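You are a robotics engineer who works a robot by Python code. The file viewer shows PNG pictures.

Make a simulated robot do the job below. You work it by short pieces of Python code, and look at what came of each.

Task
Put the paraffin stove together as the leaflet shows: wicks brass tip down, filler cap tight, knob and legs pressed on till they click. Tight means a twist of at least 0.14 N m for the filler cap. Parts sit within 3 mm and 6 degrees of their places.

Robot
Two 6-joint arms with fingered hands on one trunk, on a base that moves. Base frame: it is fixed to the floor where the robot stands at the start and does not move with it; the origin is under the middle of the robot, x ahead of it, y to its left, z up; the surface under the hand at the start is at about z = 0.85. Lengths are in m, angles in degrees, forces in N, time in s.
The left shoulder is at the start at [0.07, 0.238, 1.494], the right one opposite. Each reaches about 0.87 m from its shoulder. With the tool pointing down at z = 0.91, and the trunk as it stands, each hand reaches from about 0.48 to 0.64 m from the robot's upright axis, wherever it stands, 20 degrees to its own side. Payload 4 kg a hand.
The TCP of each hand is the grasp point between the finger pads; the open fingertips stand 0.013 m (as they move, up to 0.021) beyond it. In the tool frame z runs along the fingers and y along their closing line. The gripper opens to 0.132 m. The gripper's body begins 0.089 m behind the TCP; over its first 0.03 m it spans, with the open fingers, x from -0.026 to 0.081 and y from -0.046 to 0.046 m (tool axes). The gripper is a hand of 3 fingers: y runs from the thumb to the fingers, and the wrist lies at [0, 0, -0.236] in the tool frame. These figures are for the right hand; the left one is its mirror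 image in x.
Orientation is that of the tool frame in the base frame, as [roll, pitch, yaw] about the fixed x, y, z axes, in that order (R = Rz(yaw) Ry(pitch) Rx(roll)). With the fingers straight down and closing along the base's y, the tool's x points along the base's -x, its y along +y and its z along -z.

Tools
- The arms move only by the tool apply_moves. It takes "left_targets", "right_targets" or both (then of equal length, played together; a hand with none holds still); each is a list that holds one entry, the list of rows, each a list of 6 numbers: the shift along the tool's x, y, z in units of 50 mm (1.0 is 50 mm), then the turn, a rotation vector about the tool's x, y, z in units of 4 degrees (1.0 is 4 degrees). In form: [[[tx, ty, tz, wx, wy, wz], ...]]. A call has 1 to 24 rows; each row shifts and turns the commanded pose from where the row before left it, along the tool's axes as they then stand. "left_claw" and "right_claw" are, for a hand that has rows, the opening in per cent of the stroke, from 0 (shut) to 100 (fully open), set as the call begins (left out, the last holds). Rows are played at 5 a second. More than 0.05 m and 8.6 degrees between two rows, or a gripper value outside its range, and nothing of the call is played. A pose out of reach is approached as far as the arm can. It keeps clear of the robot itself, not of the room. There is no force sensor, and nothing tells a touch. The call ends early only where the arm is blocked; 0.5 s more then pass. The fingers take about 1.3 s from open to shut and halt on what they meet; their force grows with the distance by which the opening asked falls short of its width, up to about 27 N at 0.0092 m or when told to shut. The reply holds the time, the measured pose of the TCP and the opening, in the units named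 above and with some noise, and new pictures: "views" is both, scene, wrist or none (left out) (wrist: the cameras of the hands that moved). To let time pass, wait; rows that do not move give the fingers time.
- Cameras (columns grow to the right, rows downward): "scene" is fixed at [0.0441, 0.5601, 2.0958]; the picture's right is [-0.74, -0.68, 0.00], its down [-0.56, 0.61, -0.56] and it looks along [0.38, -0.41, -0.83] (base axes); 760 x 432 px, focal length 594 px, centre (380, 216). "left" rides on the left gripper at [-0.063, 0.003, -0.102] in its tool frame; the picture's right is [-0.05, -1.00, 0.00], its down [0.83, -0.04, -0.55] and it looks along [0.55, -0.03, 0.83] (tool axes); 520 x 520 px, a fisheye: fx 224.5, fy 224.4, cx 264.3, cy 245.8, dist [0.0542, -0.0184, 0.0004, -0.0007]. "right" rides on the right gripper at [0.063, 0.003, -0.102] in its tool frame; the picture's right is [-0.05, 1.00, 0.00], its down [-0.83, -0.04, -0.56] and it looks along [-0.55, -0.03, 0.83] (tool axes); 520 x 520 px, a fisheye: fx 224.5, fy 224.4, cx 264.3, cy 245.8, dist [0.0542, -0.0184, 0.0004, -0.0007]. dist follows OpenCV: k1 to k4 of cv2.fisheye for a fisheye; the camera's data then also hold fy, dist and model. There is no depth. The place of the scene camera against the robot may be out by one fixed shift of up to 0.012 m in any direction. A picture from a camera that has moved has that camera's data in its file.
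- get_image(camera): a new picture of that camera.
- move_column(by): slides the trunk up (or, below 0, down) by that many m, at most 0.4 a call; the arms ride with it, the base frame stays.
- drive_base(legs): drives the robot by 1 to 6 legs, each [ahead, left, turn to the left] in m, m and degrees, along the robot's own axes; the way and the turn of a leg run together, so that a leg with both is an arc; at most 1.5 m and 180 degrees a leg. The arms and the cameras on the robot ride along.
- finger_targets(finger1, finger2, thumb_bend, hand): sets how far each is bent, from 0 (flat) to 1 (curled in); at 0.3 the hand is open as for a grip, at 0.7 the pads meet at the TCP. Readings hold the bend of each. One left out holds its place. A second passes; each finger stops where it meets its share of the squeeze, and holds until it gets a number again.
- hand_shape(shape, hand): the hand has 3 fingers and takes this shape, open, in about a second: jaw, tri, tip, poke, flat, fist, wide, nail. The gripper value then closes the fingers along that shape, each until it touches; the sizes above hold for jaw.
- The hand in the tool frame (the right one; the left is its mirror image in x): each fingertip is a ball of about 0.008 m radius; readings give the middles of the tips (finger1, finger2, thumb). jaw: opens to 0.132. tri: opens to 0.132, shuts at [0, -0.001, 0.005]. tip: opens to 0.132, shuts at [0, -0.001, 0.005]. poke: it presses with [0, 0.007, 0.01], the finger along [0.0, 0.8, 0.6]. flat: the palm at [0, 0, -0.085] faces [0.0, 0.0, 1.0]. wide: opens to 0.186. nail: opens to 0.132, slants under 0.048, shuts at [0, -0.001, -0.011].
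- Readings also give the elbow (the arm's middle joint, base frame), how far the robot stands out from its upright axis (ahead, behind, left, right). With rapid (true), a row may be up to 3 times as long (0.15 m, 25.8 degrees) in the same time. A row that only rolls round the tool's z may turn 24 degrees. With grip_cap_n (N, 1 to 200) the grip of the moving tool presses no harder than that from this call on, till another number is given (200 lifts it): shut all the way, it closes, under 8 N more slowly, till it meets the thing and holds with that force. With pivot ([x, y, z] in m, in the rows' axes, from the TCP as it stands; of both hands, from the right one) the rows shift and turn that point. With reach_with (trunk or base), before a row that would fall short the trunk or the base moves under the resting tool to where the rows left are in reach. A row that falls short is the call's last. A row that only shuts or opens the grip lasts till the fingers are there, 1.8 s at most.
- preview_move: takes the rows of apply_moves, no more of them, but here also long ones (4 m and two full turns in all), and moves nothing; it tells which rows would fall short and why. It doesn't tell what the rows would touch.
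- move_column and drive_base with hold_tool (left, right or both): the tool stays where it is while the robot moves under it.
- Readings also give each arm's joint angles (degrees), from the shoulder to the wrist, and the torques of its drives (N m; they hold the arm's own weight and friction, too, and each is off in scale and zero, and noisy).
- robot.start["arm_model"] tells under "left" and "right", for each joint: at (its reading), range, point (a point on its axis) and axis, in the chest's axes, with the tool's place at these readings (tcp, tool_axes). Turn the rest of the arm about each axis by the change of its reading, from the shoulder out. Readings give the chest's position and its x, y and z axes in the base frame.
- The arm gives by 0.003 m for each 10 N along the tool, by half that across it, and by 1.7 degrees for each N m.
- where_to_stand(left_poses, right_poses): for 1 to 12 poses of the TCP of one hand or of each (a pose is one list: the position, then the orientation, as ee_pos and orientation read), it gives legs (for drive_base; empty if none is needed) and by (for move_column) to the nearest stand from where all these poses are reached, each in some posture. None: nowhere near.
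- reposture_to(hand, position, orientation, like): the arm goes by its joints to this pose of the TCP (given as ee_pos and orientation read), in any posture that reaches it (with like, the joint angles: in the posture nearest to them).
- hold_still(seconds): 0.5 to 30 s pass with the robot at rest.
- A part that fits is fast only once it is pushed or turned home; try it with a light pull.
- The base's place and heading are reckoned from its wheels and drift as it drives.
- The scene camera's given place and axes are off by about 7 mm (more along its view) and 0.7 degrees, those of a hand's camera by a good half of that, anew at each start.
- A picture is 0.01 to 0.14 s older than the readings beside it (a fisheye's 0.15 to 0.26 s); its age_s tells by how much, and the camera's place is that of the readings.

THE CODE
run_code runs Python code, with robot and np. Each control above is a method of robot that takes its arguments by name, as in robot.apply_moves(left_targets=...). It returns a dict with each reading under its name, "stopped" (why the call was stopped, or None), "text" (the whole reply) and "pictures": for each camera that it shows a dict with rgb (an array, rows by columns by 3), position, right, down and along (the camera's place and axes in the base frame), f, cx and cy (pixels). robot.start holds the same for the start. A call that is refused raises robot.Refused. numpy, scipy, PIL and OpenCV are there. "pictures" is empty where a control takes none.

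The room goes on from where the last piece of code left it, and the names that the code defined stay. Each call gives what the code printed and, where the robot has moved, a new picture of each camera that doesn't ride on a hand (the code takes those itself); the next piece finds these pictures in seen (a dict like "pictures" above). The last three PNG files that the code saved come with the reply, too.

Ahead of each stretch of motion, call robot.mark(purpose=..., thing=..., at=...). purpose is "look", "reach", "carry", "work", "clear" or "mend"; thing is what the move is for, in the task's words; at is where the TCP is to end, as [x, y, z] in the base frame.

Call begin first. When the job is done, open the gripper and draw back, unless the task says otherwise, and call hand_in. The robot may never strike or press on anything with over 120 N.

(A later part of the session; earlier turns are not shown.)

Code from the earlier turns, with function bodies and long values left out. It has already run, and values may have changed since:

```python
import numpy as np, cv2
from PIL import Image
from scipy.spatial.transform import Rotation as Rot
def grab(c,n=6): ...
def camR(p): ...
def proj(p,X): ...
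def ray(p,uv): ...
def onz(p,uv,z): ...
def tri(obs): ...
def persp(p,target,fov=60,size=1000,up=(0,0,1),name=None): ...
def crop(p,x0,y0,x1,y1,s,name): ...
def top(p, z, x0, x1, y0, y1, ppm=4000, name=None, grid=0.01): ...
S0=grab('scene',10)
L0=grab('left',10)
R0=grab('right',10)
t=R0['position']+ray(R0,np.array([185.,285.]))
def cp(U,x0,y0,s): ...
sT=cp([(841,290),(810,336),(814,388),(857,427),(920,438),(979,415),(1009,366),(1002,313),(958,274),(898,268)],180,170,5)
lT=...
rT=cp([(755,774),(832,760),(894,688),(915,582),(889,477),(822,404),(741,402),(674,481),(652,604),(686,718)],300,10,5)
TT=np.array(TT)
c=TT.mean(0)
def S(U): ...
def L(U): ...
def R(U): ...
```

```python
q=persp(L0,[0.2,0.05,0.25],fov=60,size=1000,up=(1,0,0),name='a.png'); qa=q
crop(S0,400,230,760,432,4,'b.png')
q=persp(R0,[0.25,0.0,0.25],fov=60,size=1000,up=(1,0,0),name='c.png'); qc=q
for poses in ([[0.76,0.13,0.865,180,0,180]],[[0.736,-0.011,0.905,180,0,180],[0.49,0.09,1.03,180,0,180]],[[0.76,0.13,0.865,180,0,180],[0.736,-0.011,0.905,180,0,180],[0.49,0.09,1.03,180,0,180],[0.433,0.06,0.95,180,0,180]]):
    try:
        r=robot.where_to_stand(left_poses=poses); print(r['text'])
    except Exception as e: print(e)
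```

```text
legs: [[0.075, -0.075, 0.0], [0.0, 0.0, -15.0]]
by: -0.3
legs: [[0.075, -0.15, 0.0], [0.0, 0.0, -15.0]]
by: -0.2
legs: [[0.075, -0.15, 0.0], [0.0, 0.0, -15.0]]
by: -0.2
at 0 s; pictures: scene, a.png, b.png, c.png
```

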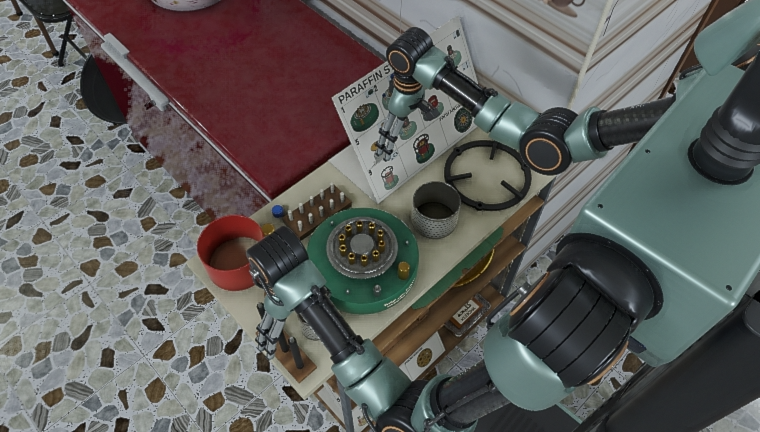

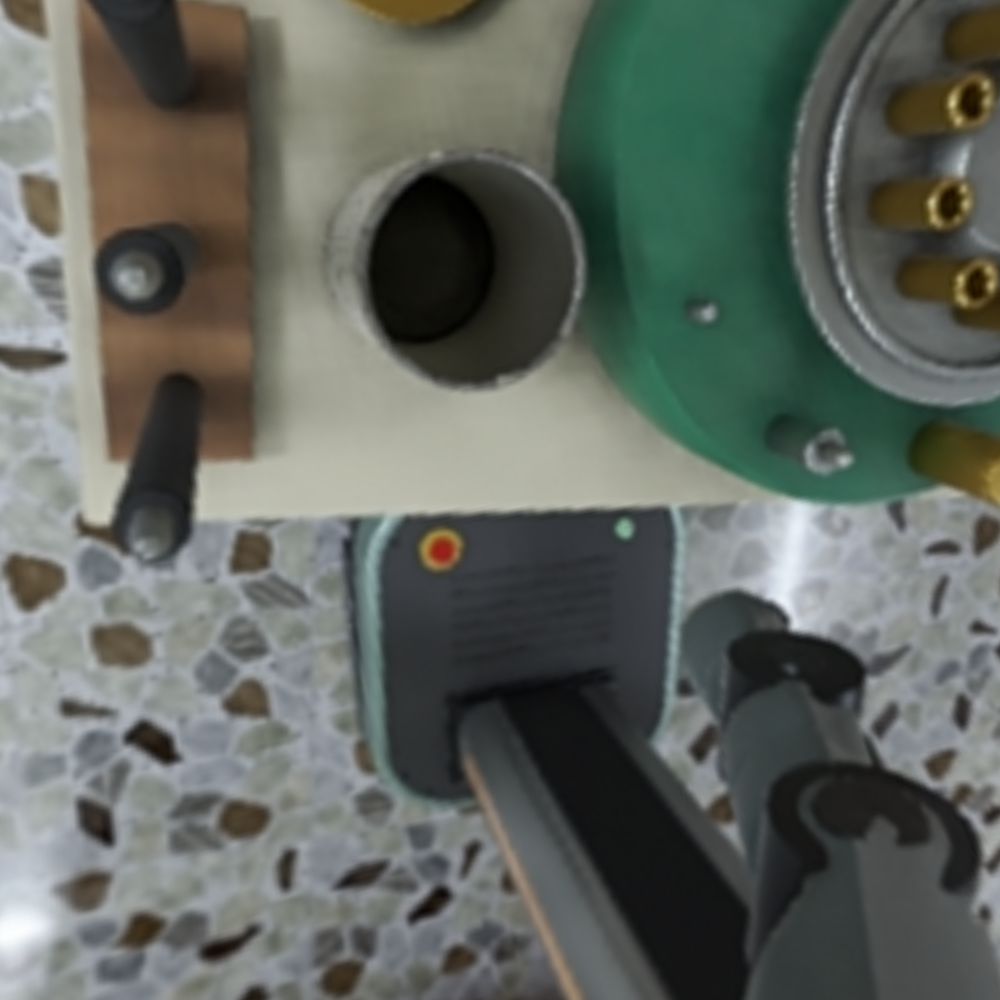

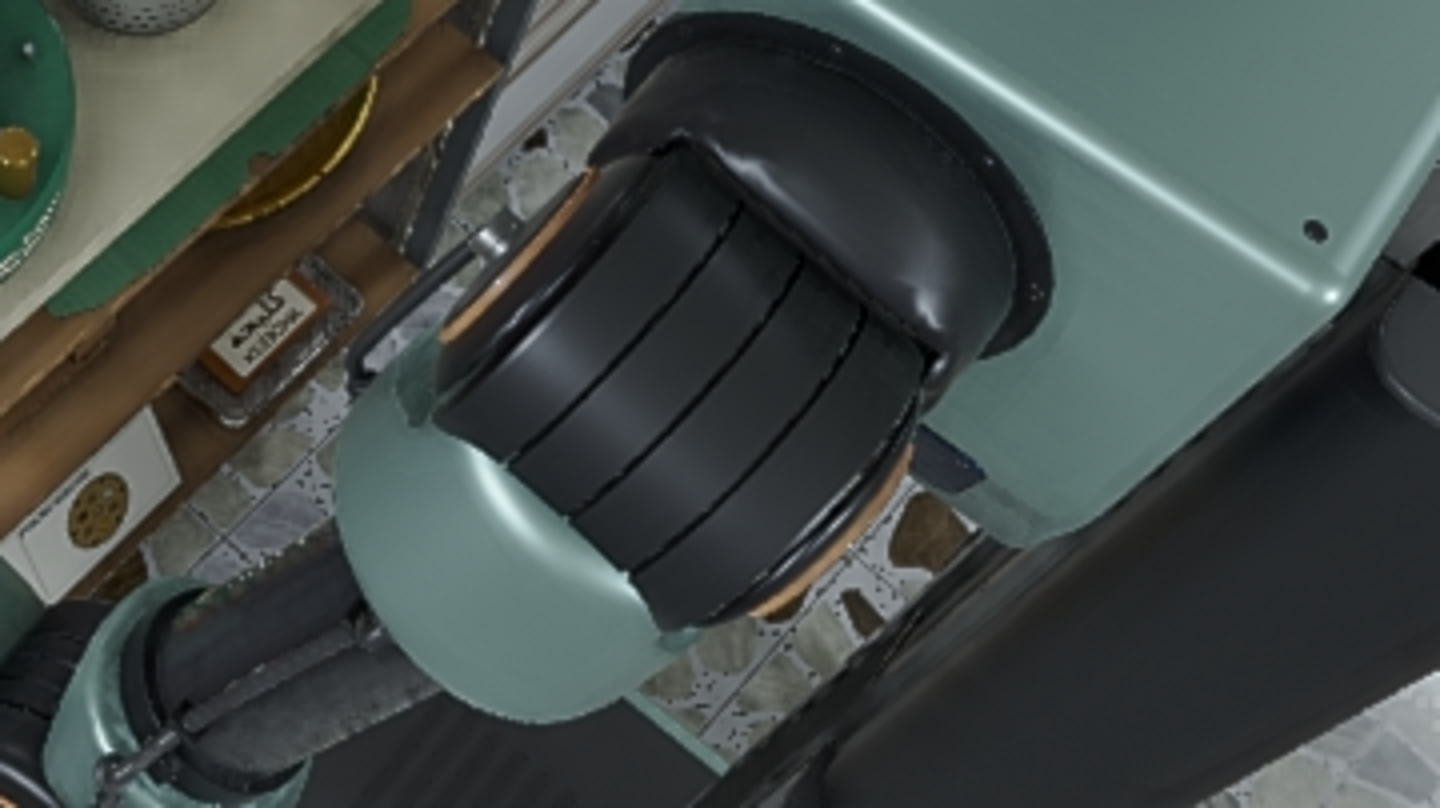

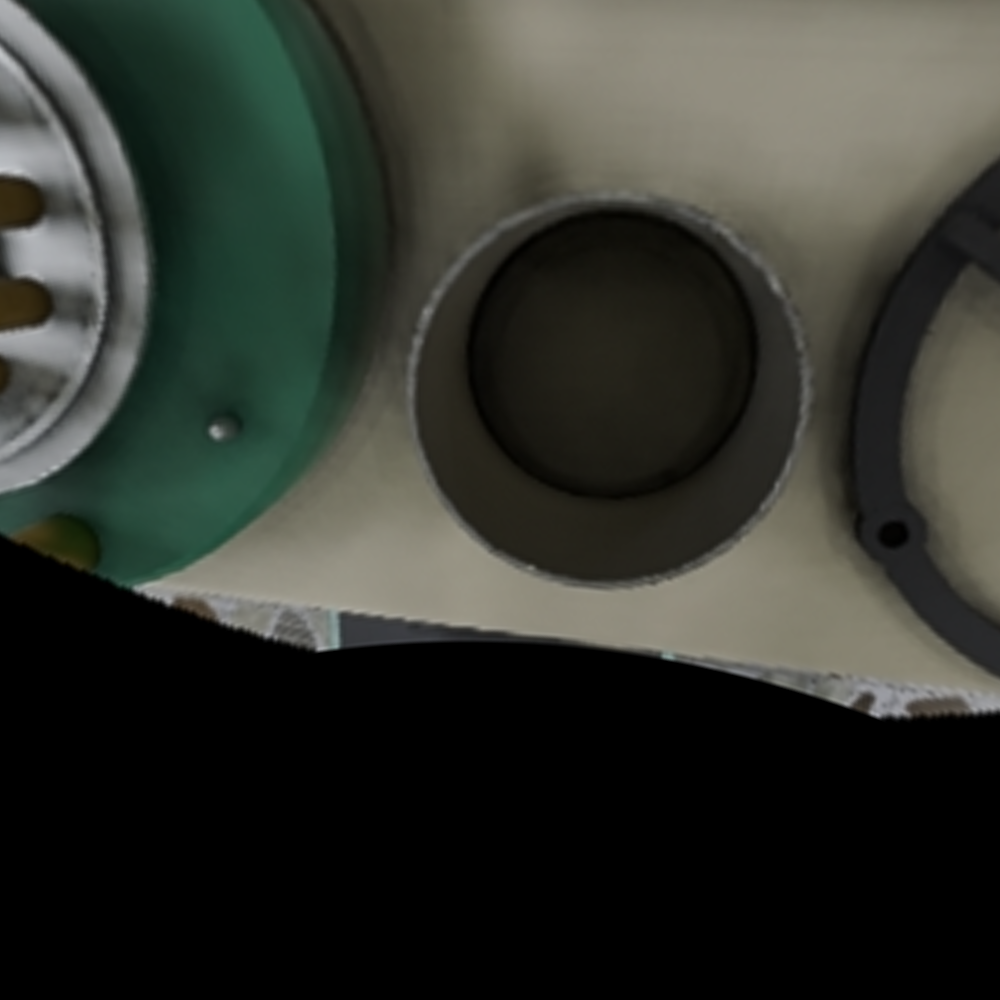

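```python
for z in (0.2,0.25,0.3):
    print(z,[np.round(onz(qa,np.array(u,float),z),3)[:2] for u in [(440,550),(370,600),(682,600),(400,513),(670,512),(450,803)]])
print('table edge L',[onz(qa,np.array(u,float),0.855) for u in [(85,525),(700,503)]])
print('table edge R',[onz(qc,np.array(u,float),0.855) for u in [(150,590),(990,695)]])
# floor line of the wall, shelves in the scene picture
print('wall foot',[onz(S0,cp(u,400,230,4),0.0) for u in [(470,190),(680,10)]])
print('shelf ends',[[onz(S0,cp(u,400,230,4),z)[:2] for z in (0.1,0.2,0.4,0.6)] for u in [(420,275),(90,590),(500,70)]])
AM=robot.start['arm_model']
def fk(h,q):
    m=AM[h]; R_=np.eye(3); t=np.zeros(3); pts=[]
    for i in range(7):
        p=np.array(m['point'][i]); pts.append(R_@p+t)
        a=np.array(m['axis'][i]); 
        if np.linalg.norm(a)<0.5: continue
        Ri=Rot.from_rotvec(a/np.linalg.norm(a)*np.radians(q[i]-m['at'][i])).as_matrix()
        t=R_@(p-Ri@p)+t; R_=R_@Ri
    T=np.array(m['tool_axes']).T
    return R_@np.array(m['tcp'])+t, R_@T, np.array(pts)
from scipy.optimize import least_squares
def ik(h,pos,Rm,chest,q0=None,heading=0):
    m=AM[h]; rg=np.array(m['range']); idx=[0,1,3,4,5,6]
    Rc=Rot.from_euler('z',heading,degrees=True).as_matrix()
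    p=Rc.T@(np.array(pos)-chest); Rm=Rc.T@Rm
    q0=np.array(m['at'] if q0 is None else q0,float)
    def f(x):
        q=np.zeros(7); q[idx]=x; a,b,_=fk(h,q)
        return np.r_[(a-p)*1000,Rot.from_matrix(b@Rm.T).as_rotvec()*200]
    s=least_squares(f,np.clip(q0[idx],rg[idx,0]+.01,rg[idx,1]-.01),bounds=(rg[idx,0],rg[idx,1]))
    q=np.zeros(7); q[idx]=s.x
    return q,np.linalg.norm(s.fun),(Rc@fk(h,q)[2][3])+chest
def ori(yaw,tilt=0,tdir=0):
    # yaw 180 = start pose; tilt leans the fingers toward azimuth tdir
    R_=Rot.from_euler('xyz',[180,0,yaw],degrees=True)
    ax=np.array([np.sin(np.radians(tdir)),-np.cos(np.radians(tdir)),0])
    return (Rot.from_rotvec(ax*np.radians(tilt))*R_).as_matrix()
print(ori(180,30,0))
pts=dict(knob=[0.76,0.13,0.865],cap=[0.735,0.175,0.865],wfar=[0.735,-0.011,0.905],wfarup=[0.735,-0.011,1.02],wl=[0.745,0.115,0.905],tube5=[0.493,0.094,1.03],neck=[0.433,0.06,0.95],neckup=[0.433,0.06,1.0],casing=[0.72,0.29,0.93],leg=[0.464,0.356,1.0],legup=[0.48,0,1.11])
for base,hd,dz in [((0.1,0),0,-0.2),((0.1,-0.05),-10,-0.2),((0.12,-0.05),-15,-0.15),((0.1,-0.1),-15,-0.2),((0.12,0),-20,-0.15)]:
    print(base,hd,dz)
    for n,p in pts.items():
        q,e,el=ik('left',p,ori(180),np.array([base[0]+0.005,base[1],1.494+dz]),heading=hd)
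        print('   ',n,np.round(q),round(e,1),np.round(el,2))
```

```text
0.2 [array([0.125, 0.113]), array([0.069, 0.203]), array([ 0.009, -0.232]), array([0.179, 0.161]), array([ 0.142, -0.205]), array([-0.251,  0.107])]
0.25 [array([0.145, 0.124]), array([0.092, 0.21 ]), array([ 0.035, -0.203]), array([0.196, 0.17 ]), array([ 0.162, -0.177]), array([-0.212,  0.119])]
0.3 [array([0.165, 0.136]), array([0.115, 0.217]), array([ 0.061, -0.174]), array([0.214, 0.179]), array([ 0.181, -0.149]), array([-0.172,  0.131])]
table edge L [array([0.4151, 0.3963, 0.855 ]), array([0.3984, 0.1452, 0.855 ])]
table edge R [array([0.3933, 0.07  , 0.855 ]), array([ 0.3695, -0.2791,  0.855 ])]
wall foot [array([ 0.3928, -0.623 ,  0.    ]), array([ 0.3548, -0.9449,  0.    ])]
shelf ends [[array([ 0.3587, -0.4625]), array([ 0.3429, -0.4113]), array([ 0.3114, -0.3088]), array([ 0.2799, -0.2063])], [array([ 0.391 , -0.0296]), array([ 0.3736, -0.0001]), array([0.3388, 0.059 ]), array([0.3041, 0.1181])], [array([ 0.4315, -0.6948]), array([ 0.4121, -0.632 ]), array([ 0.3733, -0.5062]), array([ 0.3344, -0.3805])]]
[[-0.866  0.     0.5  ]
 [ 0.     1.     0.   ]
 [-0.5    0.    -0.866]]
(0.1, 0) 0 -0.2
    knob [ 56. -10.   0.  31.  -6. -88.  99.] 0.0 [0.45 0.18 1.14]
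    cap [ 45.  -7.   0.  51.  -5. -97.  94.] 0.0 [0.42 0.2  1.09]
    wfar [ 65. -23.   0.  18.  -9. -85. 112.] 2.6 [0.45 0.11 1.2 ]
    wfarup [  69.  -23.    0.   32.   -6. -104.  110.] 13.0 [0.46 0.11 1.22]
    wl [ 51. -13.   0.  47.  -8. -99.  99.] 0.0 [0.43 0.17 1.12]
    tube5 [   2.   14.    0.  140.   46. -115.  122.] 125.6 [0.21 0.32 0.99]
    neck [ -13.  -23.    0.  135.   -2. -115.   82.] 100.6 [0.14 0.11 1.  ]
    neckup [ -15.  -23.    0.  144.    2. -115.   82.] 122.0 [0.12 0.11 1.  ]
    casing [  44.    6.    0.   66.    5. -110.   87.] 0.0 [0.41 0.27 1.09]
    leg [   3.   59.    0.  130.   67. -112.  127.] 0.0 [0.21 0.51 1.13]
    legup [  11.   14.    0.  144.   65. -115.  140.] 184.0 [0.26 0.32 1.  ]
(0.1, -0.05) -10 -0.2
    knob [  41.    6.    0.   59.    5. -100.   97.] 0.0 [0.45 0.16 1.07]
    cap [  35.   12.    0.   69.   10. -104.   96.] 0.0 [0.42 0.2  1.05]
    wfar [  43.  -10.    0.   62.   -8. -106.  105.] 0.0 [0.43 0.07 1.09]
    wfarup [  51.  -11.    0.   66.   -9. -115.  105.] 25.8 [0.46 0.06 1.12]
    wl [  40.    5.    0.   69.    4. -109.   98.] 0.0 [0.44 0.16 1.07]
    tube5 [   5.   43.    0.  144.   66. -115.  148.] 63.3 [0.3  0.38 1.06]
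    neck [ -15.   16.    0.  144.   34. -115.  124.] 69.8 [0.18 0.27 0.99]
    neckup [  -4.   35.    0.  144.   62. -115.  145.] 79.4 [0.26 0.35 1.03]
    casing [  34.   29.    0.   76.   25. -111.   93.] 0.0 [0.42 0.29 1.08]
    leg [-14.  90.   0. 122.  84. -92. 132.] 64.9 [0.3  0.48 1.29]
    legup [  18.   38.    0.  144.   82. -115.  161.] 119.9 [0.35 0.35 1.06]
(0.12, -0.05) -15 -0.15
    knob [ 31.  12.   0.  66.  11. -97. 100.] 0.0 [0.45 0.18 1.09]
    cap [ 24.  19.   0.  74.  17. -99. 100.] 0.0 [0.42 0.22 1.08]
    wfar [  33.   -5.    0.   71.   -4. -104.  107.] 0.0 [0.44 0.08 1.09]
    wfarup [  38.   -7.    0.   82.   -7. -115.  106.] 25.4 [0.45 0.07 1.11]
    wl [  29.   11.    0.   76.   10. -106.  102.] 0.0 [0.44 0.18 1.08]
    tube5 [  -6.   41.    0.  144.   57. -115.  147.] 39.5 [0.31 0.36 1.1 ]
    neck [ -23.  -23.    0.  143.  -21. -115.   86.] 16.2 [0.13 0.06 1.06]
    neckup [ -15.   28.    0.  144.   46. -115.  138.] 62.2 [0.25 0.32 1.06]
    casing [  19.   39.    0.   82.   37. -103.  100.] 0.0 [0.41 0.33 1.12]
    leg [-29.  90.   0. 123.  76. -86. 141.] 92.4 [0.36 0.46 1.33]
    legup [   9.   39.    0.  144.   76. -115.  160.] 99.4 [0.37 0.34 1.1 ]
(0.1, -0.1) -15 -0.2
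    knob [  34.   19.    0.   67.   16. -102.   97.] 0.0 [0.45 0.16 1.06]
    cap [  28.   26.    0.   74.   23. -103.   98.] 0.0 [0.42 0.21 1.05]
    wfar [  36.    2.    0.   75.    1. -111.  105.] 0.0 [0.44 0.06 1.06]
    wfarup [  41.    2.    0.   83.    3. -115.  105.] 51.4 [0.46 0.06 1.07]
    wl [  33.   19.    0.   76.   17. -110.  100.] 0.0 [0.44 0.16 1.06]
    tube5 [   4.   57.    0.  143.   72. -115.  155.] 15.8 [0.34 0.36 1.12]
    neck [ -13.   38.    0.  144.   51. -115.  143.] 33.1 [0.25 0.31 1.04]
    neckup [  -4.   49.    0.  144.   70. -115.  154.] 43.1 [0.31 0.34 1.08]
    casing [  26.   45.    0.   76.   41. -106.   95.] 0.0 [0.41 0.3  1.1 ]
    leg [-17.  90.   0. 105.  88. -98. 120.] 111.8 [0.34 0.41 1.29]
    legup [  20.   52.    0.  144.   90. -115.  167.] 73.7 [0.39 0.33 1.12]
(0.12, 0) -20 -0.15
    knob [ 28.  13.   0.  71.  12. -99. 106.] 0.0 [0.45 0.21 1.08]
    cap [  20.   20.    0.   79.   19. -100.  106.] 0.0 [0.43 0.26 1.07]
    wfar [  33.   -5.    0.   71.   -4. -104.  112.] 0.0 [0.44 0.11 1.09]
    wfarup [  37.   -6.    0.   83.   -7. -115.  111.] 26.8 [0.46 0.09 1.11]
    wl [  26.   12.    0.   80.   11. -107.  108.] 0.0 [0.45 0.2  1.08]
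    tube5 [  -6.   38.    0.  144.   56. -115.  152.] 49.9 [0.34 0.39 1.09]
    neck [ -23.  -23.    0.  142.  -17. -115.   93.] 29.9 [0.14 0.11 1.06]
    neckup [ -17.   21.    0.  144.   41. -115.  139.] 74.3 [0.25 0.33 1.05]
    casing [  13.   43.    0.   89.   42. -102.  110.] 0.0 [0.42 0.38 1.12]
    leg [-33.  90.   0. 136.  67. -88. 160.] 93.6 [0.4  0.49 1.33]
    legup [   8.   35.    0.  144.   74. -115.  164.] 109.9 [0.39 0.35 1.09]
at 0 s; pictures: none, as the robot has not moved
```

```python
def chk(h,p,Rm,base,hd,dz,verbose=False):
    q0=[20,10,0,90,10,-100,90] if h=='left' else [20,10,0,90,-10,-100,-90]
    q,e,el=ik(h,p,Rm,np.array([base[0]+0.005,base[1],1.494+dz]),q0=q0,heading=hd)
    rg=np.array(AM[h]['range']); m=np.minimum(q-rg[:,0],rg[:,1]-q); m[2]=99; m[3]=min(q[3]-20,144-q[3])
    return (m.min() if e<0.5 else -e),q,el
tasks={
'knob':[([0.76,0.13,0.865],1),([0.444,0.136,0.97],0),([0.444,0.136,0.94],0)],
'cap':[([0.735,0.175,0.865],1),([0.433,0.06,0.98],0),([0.433,0.06,0.94],0)],
'wick':[([0.732,-0.011,0.905],0),([0.732,-0.011,1.03],0),([0.748,0.115,0.905],0),([0.493,0.094,1.04],0),([0.52,0.048,1.04],0),([0.50,0.12,1.04],0)],
'inner':[([0.51,0.27,0.925],0),([0.51,0.27,1.08],0),([0.538,0.09,1.08],0)],
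'casing':[([0.72,0.29,0.93],0),([0.65,0.25,1.15],0),([0.538,0.09,1.15],0)],
'legs':[([0.464,0.356,1.0],0),([0.464,0.356,1.09],0),([0.492,0.181,1.08],0),([0.482,-0.004,1.08],0),([0.645,0.074,1.08],0)]}
for base,hd in [((0.10,0),0),((0.08,0),-8),((0.10,-0.04),0),((0.07,0.0),0),((0.08,0.03),-12)]:
    print(base,hd)
    for n,ps in tasks.items():
        out=[]
        for tilt in ([0] if n=='cap' else [0,10,20,30,40]):
            best=(-1e9,)
            for tdir in ([0] if tilt==0 else [0,-25]):
              for dz in ([0,-0.05,-0.1] if n not in('knob','cap') else [0]):
                m=min(chk('left',p,ori(180+tdir,tilt,tdir),base,hd,(-0.18 if low else dz))[0] for p,low in ps)
                if m>best[0]: best=(round(m,1),tilt,tdir,dz)
            out.append(best)
        print('  ',n,[tuple(float(a) for a in o) for o in out])
```

```text
(0.1, 0) 0
   knob [(-5.8, 0.0, 0.0, 0.0), (-2.1, 10.0, -25.0, 0.0), (2.2, 20.0, -25.0, 0.0), (6.8, 30.0, -25.0, 0.0), (11.9, 40.0, -25.0, 0.0)]
   cap [(-54.2, 0.0, 0.0, 0.0)]
   wick [(-50.3, 0.0, 0.0, 0.0), (-50.5, 10.0, -25.0, 0.0), (-47.7, 20.0, -25.0, 0.0), (-42.2, 30.0, -25.0, 0.0), (-34.3, 40.0, -25.0, 0.0)]
   inner [(-28.7, 0.0, 0.0, 0.0), (-28.3, 10.0, -25.0, 0.0), (-25.9, 20.0, -25.0, 0.0), (-21.1, 30.0, -25.0, 0.0), (-14.3, 40.0, -25.0, 0.0)]
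   casing [(-61.6, 0.0, 0.0, 0.0), (-43.1, 10.0, -25.0, 0.0), (-34.4, 20.0, -25.0, 0.0), (-30.5, 30.0, -25.0, 0.0), (-24.8, 40.0, -25.0, 0.0)]
   legs [(-98.1, 0.0, 0.0, 0.0), (-96.6, 10.0, -25.0, 0.0), (-93.4, 20.0, -25.0, 0.0), (-87.6, 30.0, -25.0, 0.0), (-79.6, 40.0, -25.0, 0.0)]
(0.08, 0) -8
   knob [(9.4, 0.0, 0.0, 0.0), (11.1, 10.0, -25.0, 0.0), (13.8, 20.0, -25.0, 0.0), (17.3, 30.0, -25.0, 0.0), (20.6, 40.0, -25.0, 0.0)]
   cap [(-25.0, 0.0, 0.0, 0.0)]
   wick [(-25.3, 0.0, 0.0, -0.05), (-17.5, 10.0, -25.0, 0.0), (-17.9, 20.0, -25.0, 0.0), (-15.5, 30.0, -25.0, 0.0), (-10.5, 40.0, -25.0, 0.0)]
   inner [(-3.5, 0.0, 0.0, 0.0), (2.3, 10.0, -25.0, 0.0), (2.5, 20.0, -25.0, 0.0), (4.0, 30.0, -25.0, 0.0), (6.9, 40.0, -25.0, 0.0)]
   casing [(-41.1, 0.0, 0.0, 0.0), (-15.6, 10.0, -25.0, 0.0), (-3.7, 20.0, -25.0, 0.0), (-2.6, 30.0, -25.0, 0.0), (0.3, 40.0, -25.0, 0.0)]
   legs [(-62.9, 0.0, 0.0, 0.0), (-64.3, 10.0, -25.0, 0.0), (-64.6, 20.0, -25.0, 0.0), (-62.0, 30.0, -25.0, 0.0), (-64.1, 40.0, -25.0, 0.0)]
(0.1, -0.04) 0
   knob [(7.4, 0.0, 0.0, 0.0), (10.3, 10.0, -25.0, 0.0), (14.6, 20.0, -25.0, 0.0), (19.5, 30.0, -25.0, 0.0), (22.6, 40.0, -25.0, 0.0)]
   cap [(-31.4, 0.0, 0.0, 0.0)]
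   wick [(-39.3, 0.0, 0.0, -0.05), (-27.7, 10.0, -25.0, 0.0), (-24.5, 20.0, -25.0, 0.0), (-18.7, 30.0, -25.0, 0.0), (-10.8, 40.0, -25.0, 0.0)]
   inner [(-5.9, 0.0, 0.0, 0.0), (-5.1, 10.0, -25.0, 0.0), (-2.2, 20.0, -25.0, 0.0), (1.7, 30.0, -25.0, 0.0), (6.3, 40.0, -25.0, 0.0)]
   casing [(-47.2, 0.0, 0.0, 0.0), (-23.6, 10.0, -25.0, 0.0), (-10.5, 20.0, -25.0, 0.0), (-6.2, 30.0, -25.0, 0.0), (0.0, 40.0, -25.0, 0.0)]
   legs [(-76.3, 0.0, 0.0, 0.0), (-73.5, 10.0, -25.0, 0.0), (-69.8, 20.0, -25.0, 0.0), (-63.7, 30.0, -25.0, 0.0), (-55.5, 40.0, -25.0, 0.0)]
(0.07, 0.0) 0
   knob [(-16.5, 0.0, 0.0, 0.0), (1.6, 10.0, -25.0, 0.0), (4.2, 20.0, -25.0, 0.0), (8.2, 30.0, -25.0, 0.0), (12.7, 40.0, -25.0, 0.0)]
   cap [(-47.1, 0.0, 0.0, 0.0)]
   wick [(-50.0, 0.0, 0.0, -0.05), (-45.7, 10.0, -25.0, 0.0), (-40.5, 20.0, -25.0, 0.0), (-36.0, 30.0, -25.0, 0.0), (-28.9, 40.0, -25.0, 0.0)]
   inner [(-18.8, 0.0, 0.0, 0.0), (-20.0, 10.0, -25.0, 0.0), (-18.6, 20.0, -25.0, 0.0), (-14.7, 30.0, -25.0, 0.0), (-8.7, 40.0, -25.0, 0.0)]
   casing [(-50.3, 0.0, 0.0, 0.0), (-32.7, 10.0, -25.0, 0.0), (-27.1, 20.0, -25.0, 0.0), (-24.1, 30.0, -25.0, 0.0), (-19.2, 40.0, -25.0, 0.0)]
   legs [(-88.3, 0.0, 0.0, 0.0), (-88.7, 10.0, -25.0, 0.0), (-86.6, 20.0, -25.0, 0.0), (-81.8, 30.0, -25.0, 0.0), (-74.6, 40.0, -25.0, 0.0)]
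(0.08, 0.03) -12
   knob [(7.4, 0.0, 0.0, 0.0), (8.0, 10.0, -25.0, 0.0), (9.7, 20.0, -25.0, 0.0), (12.3, 30.0, -25.0, 0.0), (15.3, 40.0, -25.0, 0.0)]
   cap [(-29.0, 0.0, 0.0, 0.0)]
   wick [(-26.1, 0.0, 0.0, -0.05), (-20.0, 10.0, -25.0, 0.0), (-22.0, 20.0, -25.0, 0.0), (-21.2, 30.0, -25.0, 0.0), (-17.5, 40.0, -25.0, 0.0)]
   inner [(-3.7, 0.0, 0.0, 0.0), (1.1, 10.0, -25.0, 0.0), (0.1, 20.0, -25.0, 0.0), (0.4, 30.0, -25.0, 0.0), (2.3, 40.0, -25.0, 0.0)]
   casing [(-42.1, 0.0, 0.0, 0.0), (-16.7, 10.0, -25.0, 0.0), (-8.1, 20.0, -25.0, 0.0), (-8.5, 30.0, -25.0, 0.0), (-6.8, 40.0, -25.0, 0.0)]
   legs [(-63.5, 0.0, 0.0, 0.0), (-66.9, 10.0, -25.0, 0.0), (-69.0, 20.0, -25.0, 0.0), (-68.2, 30.0, -25.0, 0.0), (-64.7, 40.0, -25.0, 0.0)]
at 0 s; pictures: none, as the robot has not moved
```

```python
import itertools
def ev(ps,tilt,tdir,base,hd,dzs):
    return min(max(chk('left',p,ori(180+hd,tilt,tdir),base,hd,dz)[0] for dz in dzs) for p in ps)
wk=[p for p,_ in tasks['wick']]; cpp=[p for p,_ in tasks['cap']]; kn=[p for p,_ in tasks['knob']]; inn=[p for p,_ in tasks['inner']]
for base,hd in [((0.11,-0.12),0),((0.10,-0.08),-10),((0.09,-0.04),-18),((0.08,0.0),-25),((0.09,-0.1),-18),((0.08,-0.06),-25)]:
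    print(base,hd,'cap',round(ev(cpp,0,0,base,hd,[0,-0.08,-0.16]),1),'knob',round(ev(kn,0,0,base,hd,[0,-0.08,-0.16]),1),
      'wick',[(t,dz,round(ev(wk,t,hd,base,hd,[dz]),1)) for t in (0,10,20) for dz in (0,-0.03,-0.06)])
print('leaflet',tri([(S0,cp((70,523),320,10,6)),(R0,np.array([332.,411.5]))]),tri([(S0,cp((348,1162),320,10,6)),(R0,np.array([313.,170.5]))]))
```

```text
(0.11, -0.12) 0 cap 6.5 knob 14.6 wick [(0, 0, np.float64(-21.0)), (0, -0.03, np.float64(-14.8)), (0, -0.06, np.float64(-30.9)), (10, 0, np.float64(2.0)), (10, -0.03, np.float64(0.5)), (10, -0.06, np.float64(-3.1)), (20, 0, np.float64(-1.0)), (20, -0.03, np.float64(-6.0)), (20, -0.06, np.float64(-10.2))]
(0.1, -0.08) -10 cap 9.8 knob 16.7 wick [(0, 0, np.float64(-6.4)), (0, -0.03, np.float64(-14.6)), (0, -0.06, np.float64(-29.7)), (10, 0, np.float64(10.4)), (10, -0.03, np.float64(6.0)), (10, -0.06, np.float64(-1.0)), (20, 0, np.float64(8.5)), (20, -0.03, np.float64(6.3)), (20, -0.06, np.float64(2.9))]
(0.09, -0.04) -18 cap 10.9 knob 18.2 wick [(0, 0, np.float64(-3.2)), (0, -0.03, np.float64(-13.0)), (0, -0.06, np.float64(-26.0)), (10, 0, np.float64(12.0)), (10, -0.03, np.float64(6.2)), (10, -0.06, np.float64(0.2)), (20, 0, np.float64(9.5)), (20, -0.03, np.float64(4.9)), (20, -0.06, np.float64(0.8))]
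(0.08, 0.0) -25 cap 11.5 knob 18.9 wick [(0, 0, np.float64(0.6)), (0, -0.03, np.float64(-14.6)), (0, -0.06, np.float64(-29.3)), (10, 0, np.float64(11.7)), (10, -0.03, np.float64(5.7)), (10, -0.06, np.float64(-1.3)), (20, 0, np.float64(8.7)), (20, -0.03, np.float64(4.1)), (20, -0.06, np.float64(-0.6))]
(0.09, -0.1) -18 cap 15.7 knob 21.7 wick [(0, 0, np.float64(1.8)), (0, -0.03, np.float64(-9.1)), (0, -0.06, np.float64(-19.4)), (10, 0, np.float64(12.3)), (10, -0.03, np.float64(8.1)), (10, -0.06, np.float64(2.4)), (20, 0, np.float64(8.8)), (20, -0.03, np.float64(4.3)), (20, -0.06, np.float64(-6.4))]
(0.08, -0.06) -25 cap 16.2 knob 19.9 wick [(0, 0, np.float64(2.8)), (0, -0.03, np.float64(-5.5)), (0, -0.06, np.float64(-14.4)), (10, 0, np.float64(10.6)), (10, -0.03, np.float64(6.4)), (10, -0.06, np.float64(-3.6)), (20, 0, np.float64(7.5)), (20, -0.03, np.float64(-2.7)), (20, -0.06, np.float64(-14.4))]
leaflet (array([ 0.7831, -0.0785,  1.124 ]), [array([-0.3,  1.3]), array([-1.8,  2.3])]) (array([ 0.6279, -0.0662,  0.8699]), [array([0.3, 0.2]), array([0.2, 0.6])])
at 0 s; pictures: none, as the robot has not moved
```

```python
from scipy.spatial.transform import Slerp
r=robot.get_image(camera='left'); print(r.keys())
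def rd(n=8):
    rs=[robot.get_image(camera='scene') for i in range(n)]
    return rs
rs=rd(8)
if 'left_ee_pos' in rs[0]:
    print(np.std([x['left_ee_pos'] for x in rs],0),np.std([x['left_joint torques'] for x in rs],0),np.std([x['left_joint angles'] for x in rs],0))
pp=[robot.get_image(camera='left')['pictures']['left'] for i in range(8)]
print(np.std([p['position'] for p in pp],0),np.std([p['along'] for p in pp],0))
def pose_of(r,h): return np.array(r[h+'_ee_pos'],float),Rot.from_euler('xyz',r[h+'_orientation'],degrees=True).as_matrix()
CMD={h:pose_of(robot.start,h) for h in('left','right')}
def plan(start,wps,v=0.035,w=7.0,rnd=0.03,nmin=2,n=None):
    # wps: list of (pos,R or None); returns the poses of the rows, corners rounded, eased at both ends
    Ps=[np.array(start[0],float)];Rs=[start[1]]
    for p,R_ in wps: Ps.append(np.array(p,float)); Rs.append(Rs[-1] if R_ is None else R_)
    Ps=np.array(Ps);RR=Rot.from_matrix(np.array(Rs))
    seg=[max(np.linalg.norm(Ps[i+1]-Ps[i])/v,np.degrees((RR[i+1]*RR[i].inv()).magnitude())/w,1e-3) for i in range(len(Ps)-1)]
    s=np.r_[0,np.cumsum(seg)]; T=s[-1]
    if n is None: n=max(nmin,int(np.ceil(T*1.2+0.5)))
    u=np.arange(1,n+1)/n; a=min(0.5,max(1.5/n,0.15))
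    vm=1/(1-a); e=np.where(u<a,vm*u*u/(2*a),np.where(u>1-a,1-vm*(1-u)**2/(2*a),vm*(u-a/2))) if n>3 else u
    ss=np.clip(e*T,0,T); sl=Slerp(s,RR); out=[]
    for x in ss:
        p=np.array([np.interp(x,s,Ps[:,k]) for k in range(3)])
        for i in range(1,len(Ps)-1):
            l0=np.linalg.norm(Ps[i]-Ps[i-1]);l1=np.linalg.norm(Ps[i+1]-Ps[i])
            if l0<1e-6 or l1<1e-6: continue
            d=min(rnd,0.45*l0,0.45*l1); s0=s[i]-seg[i-1]*d/l0; s1=s[i]+seg[i]*d/l1
            if s0<x<s1:
                t=(x-s0)/(s1-s0);A=Ps[i]+(Ps[i-1]-Ps[i])*d/l0;B=Ps[i]+(Ps[i+1]-Ps[i])*d/l1
                p=(1-t)**2*A+2*t*(1-t)*Ps[i]+t*t*B
        out.append((p,sl(x).as_matrix()))
    return out
def rows_of(start,poses):
    p,R_=start;rows=[]
    for q,Q in poses:
        rows.append([float(a) for a in np.r_[R_.T@(q-p)/0.05,np.degrees(Rot.from_matrix(R_.T@Q).as_rotvec())/4]]); p,R_=q,Q
    return rows
LAST=robot.start
def report(r,h):
    p,R_=pose_of(r,h)
    print(h,'t',r['clock'],'pos',p,'err mm',np.round((p-CMD[h][0])*1000,1),'rot',np.round(np.degrees(Rot.from_matrix(R_@CMD[h][1].T).as_rotvec()),1),'w',r[h+'_width'],'stop',r['stopped'])
def play(h,poses,claw=None,quiet=False,**kw):
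    global LAST
    for i in range(0,len(poses),24):
        ch=poses[i:i+24]; a={h+'_targets':[rows_of(CMD[h],ch)]}
        if claw is not None and i==0: a[h+'_claw']=float(claw)
        r=robot.apply_moves(**a,**kw); CMD[h]=ch[-1]; LAST=r
        if not quiet or r['stopped']: report(r,h)
        if r['stopped']:
            print(r['text']); CMD[h]=pose_of(r,h); raise RuntimeError('stopped')
    return r
def go(h,wps,claw=None,v=0.035,w=7.0,rnd=0.03,n=None,nmin=2,quiet=False,**kw):
    return play(h,plan(CMD[h],wps,v,w,rnd,nmin,n),claw,quiet,**kw)
def pv(h,wps,**k):
    r=robot.preview_move(**{h+'_targets':[rows_of(CMD[h],plan(CMD[h],wps,**k))]}); print(r['text'])
Rp=ori(215,28,15)
print(chk('right',[0.52,-0.12,1.13],Rp,(0,0),0,0))
pv('right',[([0.52,-0.12,1.13],Rp)])
B=(0.085,-0.08);HD=-14
for dz in (-0.05,-0.08):
    for n,p,t in [('knob',[0.76,0.13,0.872],10),('knob',[0.76,0.13,0.872],0),('spin',[0.444,0.136,0.985],0),('spin',[0.444,0.136,0.985],10),('cap',[0.735,0.175,0.872],0),('neck',[0.433,0.06,0.985],0),('via',[0.6,0.17,1.0],0)]:
        m,q,el=chk('left',p,ori(180,t,-10),B,HD,dz); print(dz,n,t,round(m,1),np.round(q),np.round(el,2))
print(chk('left',[0.6,0.17,1.0],ori(210),B,HD,0))
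print('cart corner',onz(S0,np.array([555.,178]),0.86))
```

```text
dict_keys(['stopped', 'text', 'taken', 'pictures'])
[0. 0. 0.] [0. 0. 0.]
(np.float64(-5.795065464310988), array([   5.9469,  -23.    ,    0.    ,  116.0501,  -13.4223,  -94.8221, -132.6912]), array([ 0.132 , -0.1134,  1.2043]))
right hand would fall short: row 3, 4, 5, 6, 7, 8, 9 (row 3: the arm would meet the robot's body; short by 0.013 m and 6.0 degrees; no clear posture reaches the last pose from here; it does with the base 0.071 m ahead and 0.071 to the left; it does with the tool turned by [11.0, 8.0, 7.0] degrees about the base axes; with reach_with the robot looks for a place from which the rows are in reach)
right fingertips at the last pose, as now bent (base frame): [[0.472, -0.065, 1.109], [0.489, -0.052, 1.12], [0.56, -0.183, 1.14]]
-0.05 knob 10 24.3 [ 33.  13.   0.  44.  12. -68.  94.] [0.42 0.16 1.2 ]
-0.05 knob 0 -3.4 [ 52.  12.   0.  11.   8. -63.  91.] [0.49 0.13 1.28]
-0.05 spin 0 9.3 [ -21.   25.    0.  130.   24. -106.  120.] [0.17 0.28 1.16]
-0.05 spin 10 8.8 [-30.  28.   0. 135.  21. -92. 124.] [0.14 0.31 1.19]
-0.05 cap 0 15.6 [ 37.  16.   0.  36.  13. -75.  90.] [0.44 0.17 1.22]
-0.05 neck 0 3.5 [ -18.   -7.    0.  130.   -7. -111.   99.] [0.13 0.11 1.13]
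-0.05 via 0 7.4 [   6.   28.    0.  103.   29. -108.  110.] [0.31 0.26 1.17]
-0.08 knob 10 33.2 [ 31.  14.   0.  53.  13. -75.  96.] [0.41 0.16 1.16]
-0.08 knob 0 11.3 [ 44.  12.   0.  31.   9. -76.  93.] [0.46 0.14 1.21]
-0.08 spin 0 5.3 [ -20.   29.    0.  134.   29. -110.  125.] [0.18 0.3  1.14]
-0.08 spin 10 4.4 [-29.  34.   0. 140.  25. -95. 129.] [0.15 0.33 1.17]
-0.08 cap 0 26.3 [ 34.  17.   0.  46.  14. -82.  92.] [0.43 0.18 1.18]
-0.08 neck 0 -5.7 [ -18.  -10.    0.  135.  -11. -115.   96.] [0.13 0.09 1.11]
-0.08 via 0 3.3 [   8.   30.    0.  106.   32. -112.  113.] [0.31 0.27 1.14]
(np.float64(14.554662461976179), array([   4.4003,   24.2255,    0.    ,   96.4643,   24.6284, -100.4453,  136.6985]), array([0.2945, 0.2487, 1.2059]))
cart corner [ 0.3468 -0.4445  0.86  ]
at 0 s; pictures: scene
```

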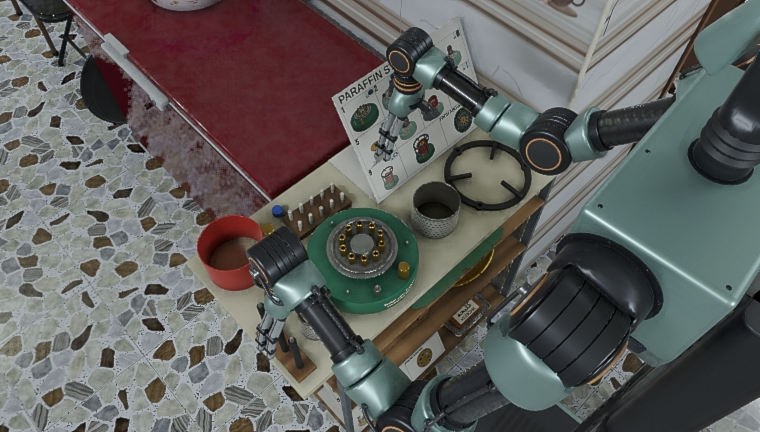

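```python
wp=[([0.34,-0.26,1.02],ori(180))]
r=robot.preview_move(right_targets=[rows_of(CMD['right'],plan(CMD['right'],wp))]); print(r['text'])
if 'fall short' not in r['text'] or 'no row' in r['text'].lower():
    robot.mark(purpose='clear',thing='right hand, away from the leaflet and the wall',at=[0.34,-0.26,1.02])
    r=go('right',wp)
    R1=grab('right');S1=grab('scene')
    q=persp(R1,[0.70,-0.26,0.99],fov=62,size=1400,up=(0,0,1),name='a.png')
    crop(S1,320,10,560,220,6,'c.png')
```

```text
every row is in reach
right fingertips at the last pose, as now bent (base frame): [[0.326, -0.187, 1.015], [0.35, -0.187, 1.015], [0.338, -0.336, 1.016]]
right t 3.3 pos [ 0.3387 -0.2588  1.0209] err mm [-1.3  1.2  0.9] rot [ 0.  -0.1  0.1] w 0.1319 stop None
at 3 s; pictures: scene, a.png, c.png
```

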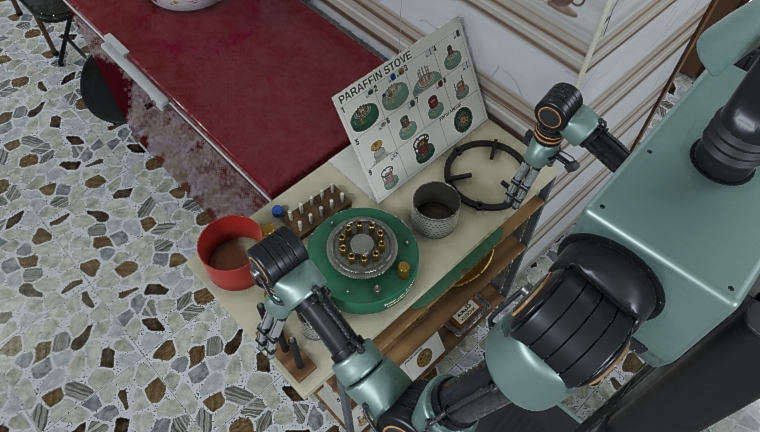

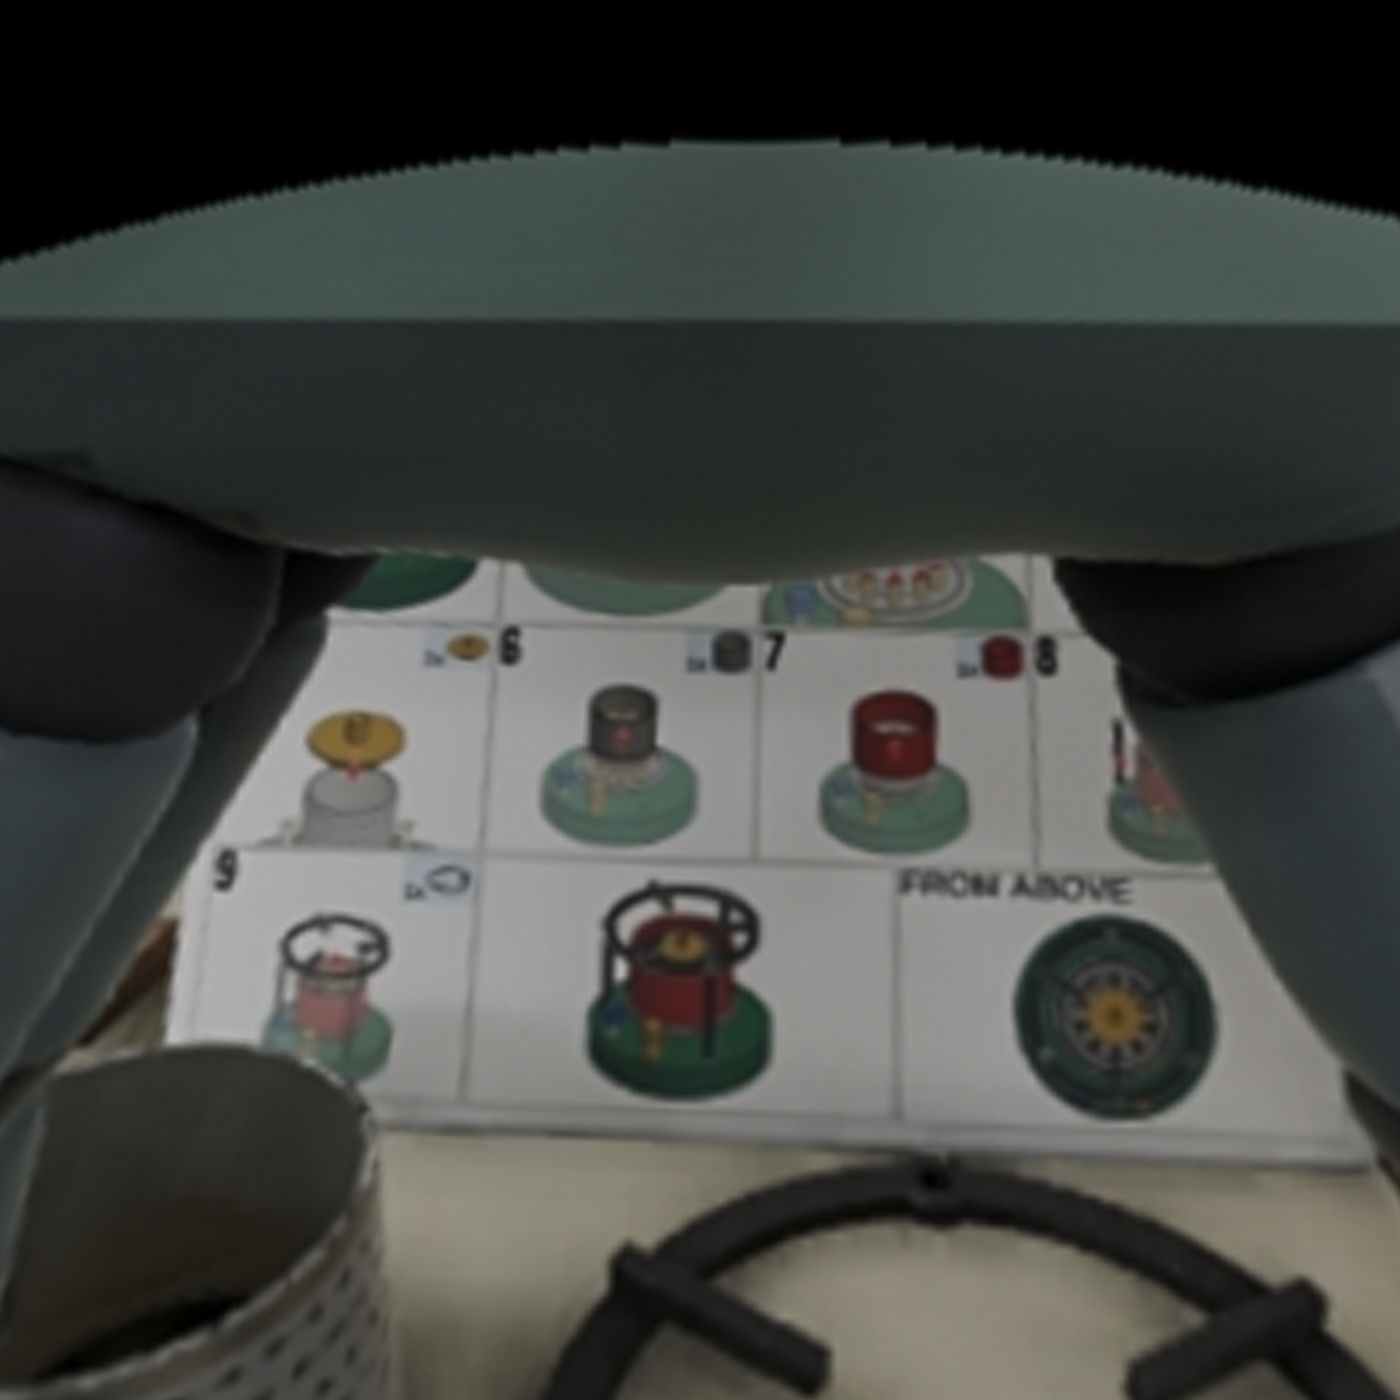

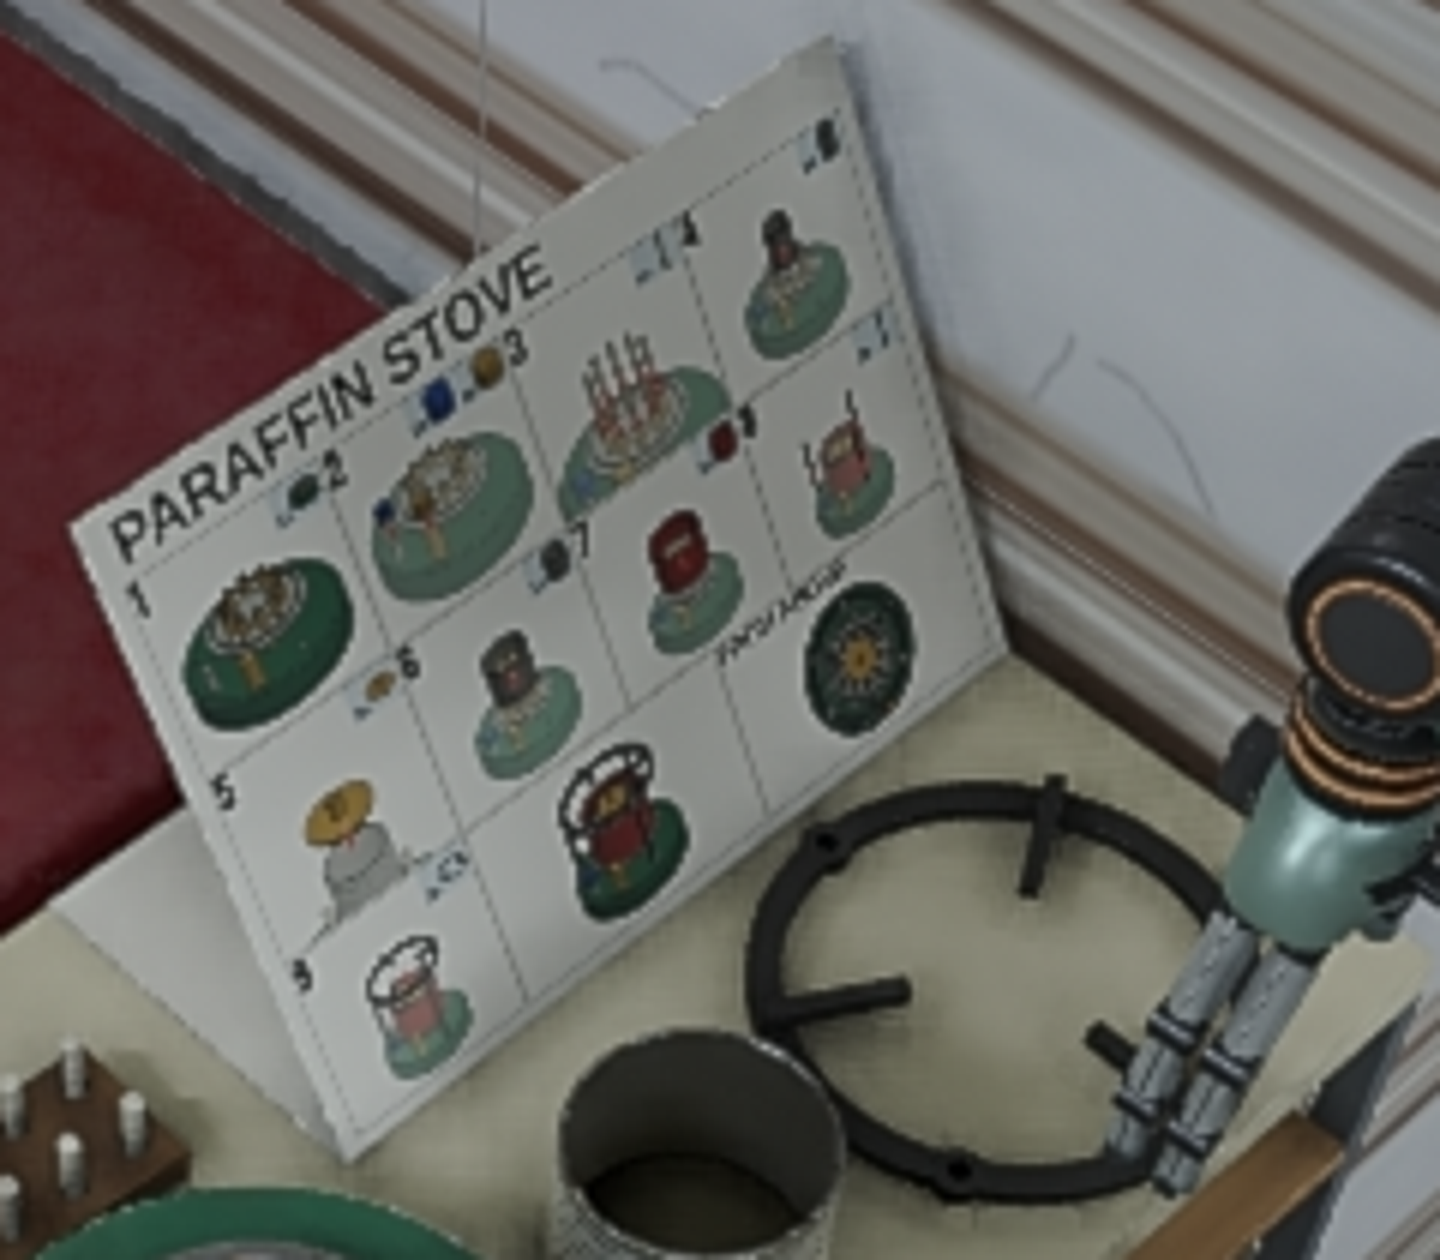

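```python
robot.mark(purpose='reach',thing='knob',at=[0.62,0.08,1.077])
r=robot.drive_base(legs=[[0.09,-0.09,-18]]); LAST=r; print(r['text'])
for h in CMD: CMD[h]=pose_of(r,h)
L1=grab('left');S2=grab('scene');R2=grab('right')
print({k:L1[k] for k in('position','right','down','along')})
crop(L1,0,0,520,520,3,'a.png')
crop(S2,180,170,480,400,5,'b.png')
```

```text
clock: 5.3
left_ee_pos: [0.6161, 0.0735, 1.0776]
left_orientation: [180.0, -0.2, 162.0]
left_width: 0.1318
left_shape: jaw
left_bend: [0.3, 0.3, 0.3]
left_fingertips: [[-0.0122, 0.0744, 0.005], [0.0115, 0.0741, 0.0051], [-0.0003, -0.0749, 0.004]]
left_joint angles: [11.4, 21.3, 0.0, 104.5, 23.2, -114.9, 95.8]
left_joint torques: [8.94, 5.08, 0.11, 5.43, 0.03, -0.12, 0.09]
left_elbow: [0.3359, 0.1878, 1.2067]
right_ee_pos: [0.3175, -0.4573, 1.019]
right_orientation: [179.9, 0.1, 162.0]
right_width: 0.1319
right_shape: jaw
right_bend: [0.3, 0.3, 0.3]
right_fingertips: [[0.0119, 0.0737, 0.0048], [-0.0119, 0.0735, 0.0053], [0.0006, -0.075, 0.0042]]
right_joint angles: [-12.6, 7.6, 0.0, 122.8, 7.9, -109.7, -85.6]
right_joint torques: [4.91, 0.77, 1.56, 8.59, 0.01, 0.09, 0.33]
right_elbow: [0.0184, -0.3797, 1.1779]
trunk travel left (down, up): [-0.94, 0.0]
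robot x, y, heading: [0.0756, -0.1029, -17.9]
stands out: [0.546, 0.266, 0.418, 0.347]
chest position: [0.0783, -0.1065, 1.4939]
chest axes: [[0.9512, -0.3087, -0.0024], [0.3087, 0.9512, 0.0007], [0.0021, -0.0014, 1.0]]
{'position': array([0.6762, 0.0581, 1.1798]), 'right': array([-0.2598, -0.9657, -0.0002]), 'down': array([-0.8022,  0.2157,  0.5568]), 'along': array([-0.5376,  0.1448, -0.8307])}
at 5 s; pictures: scene, a.png, b.png
```

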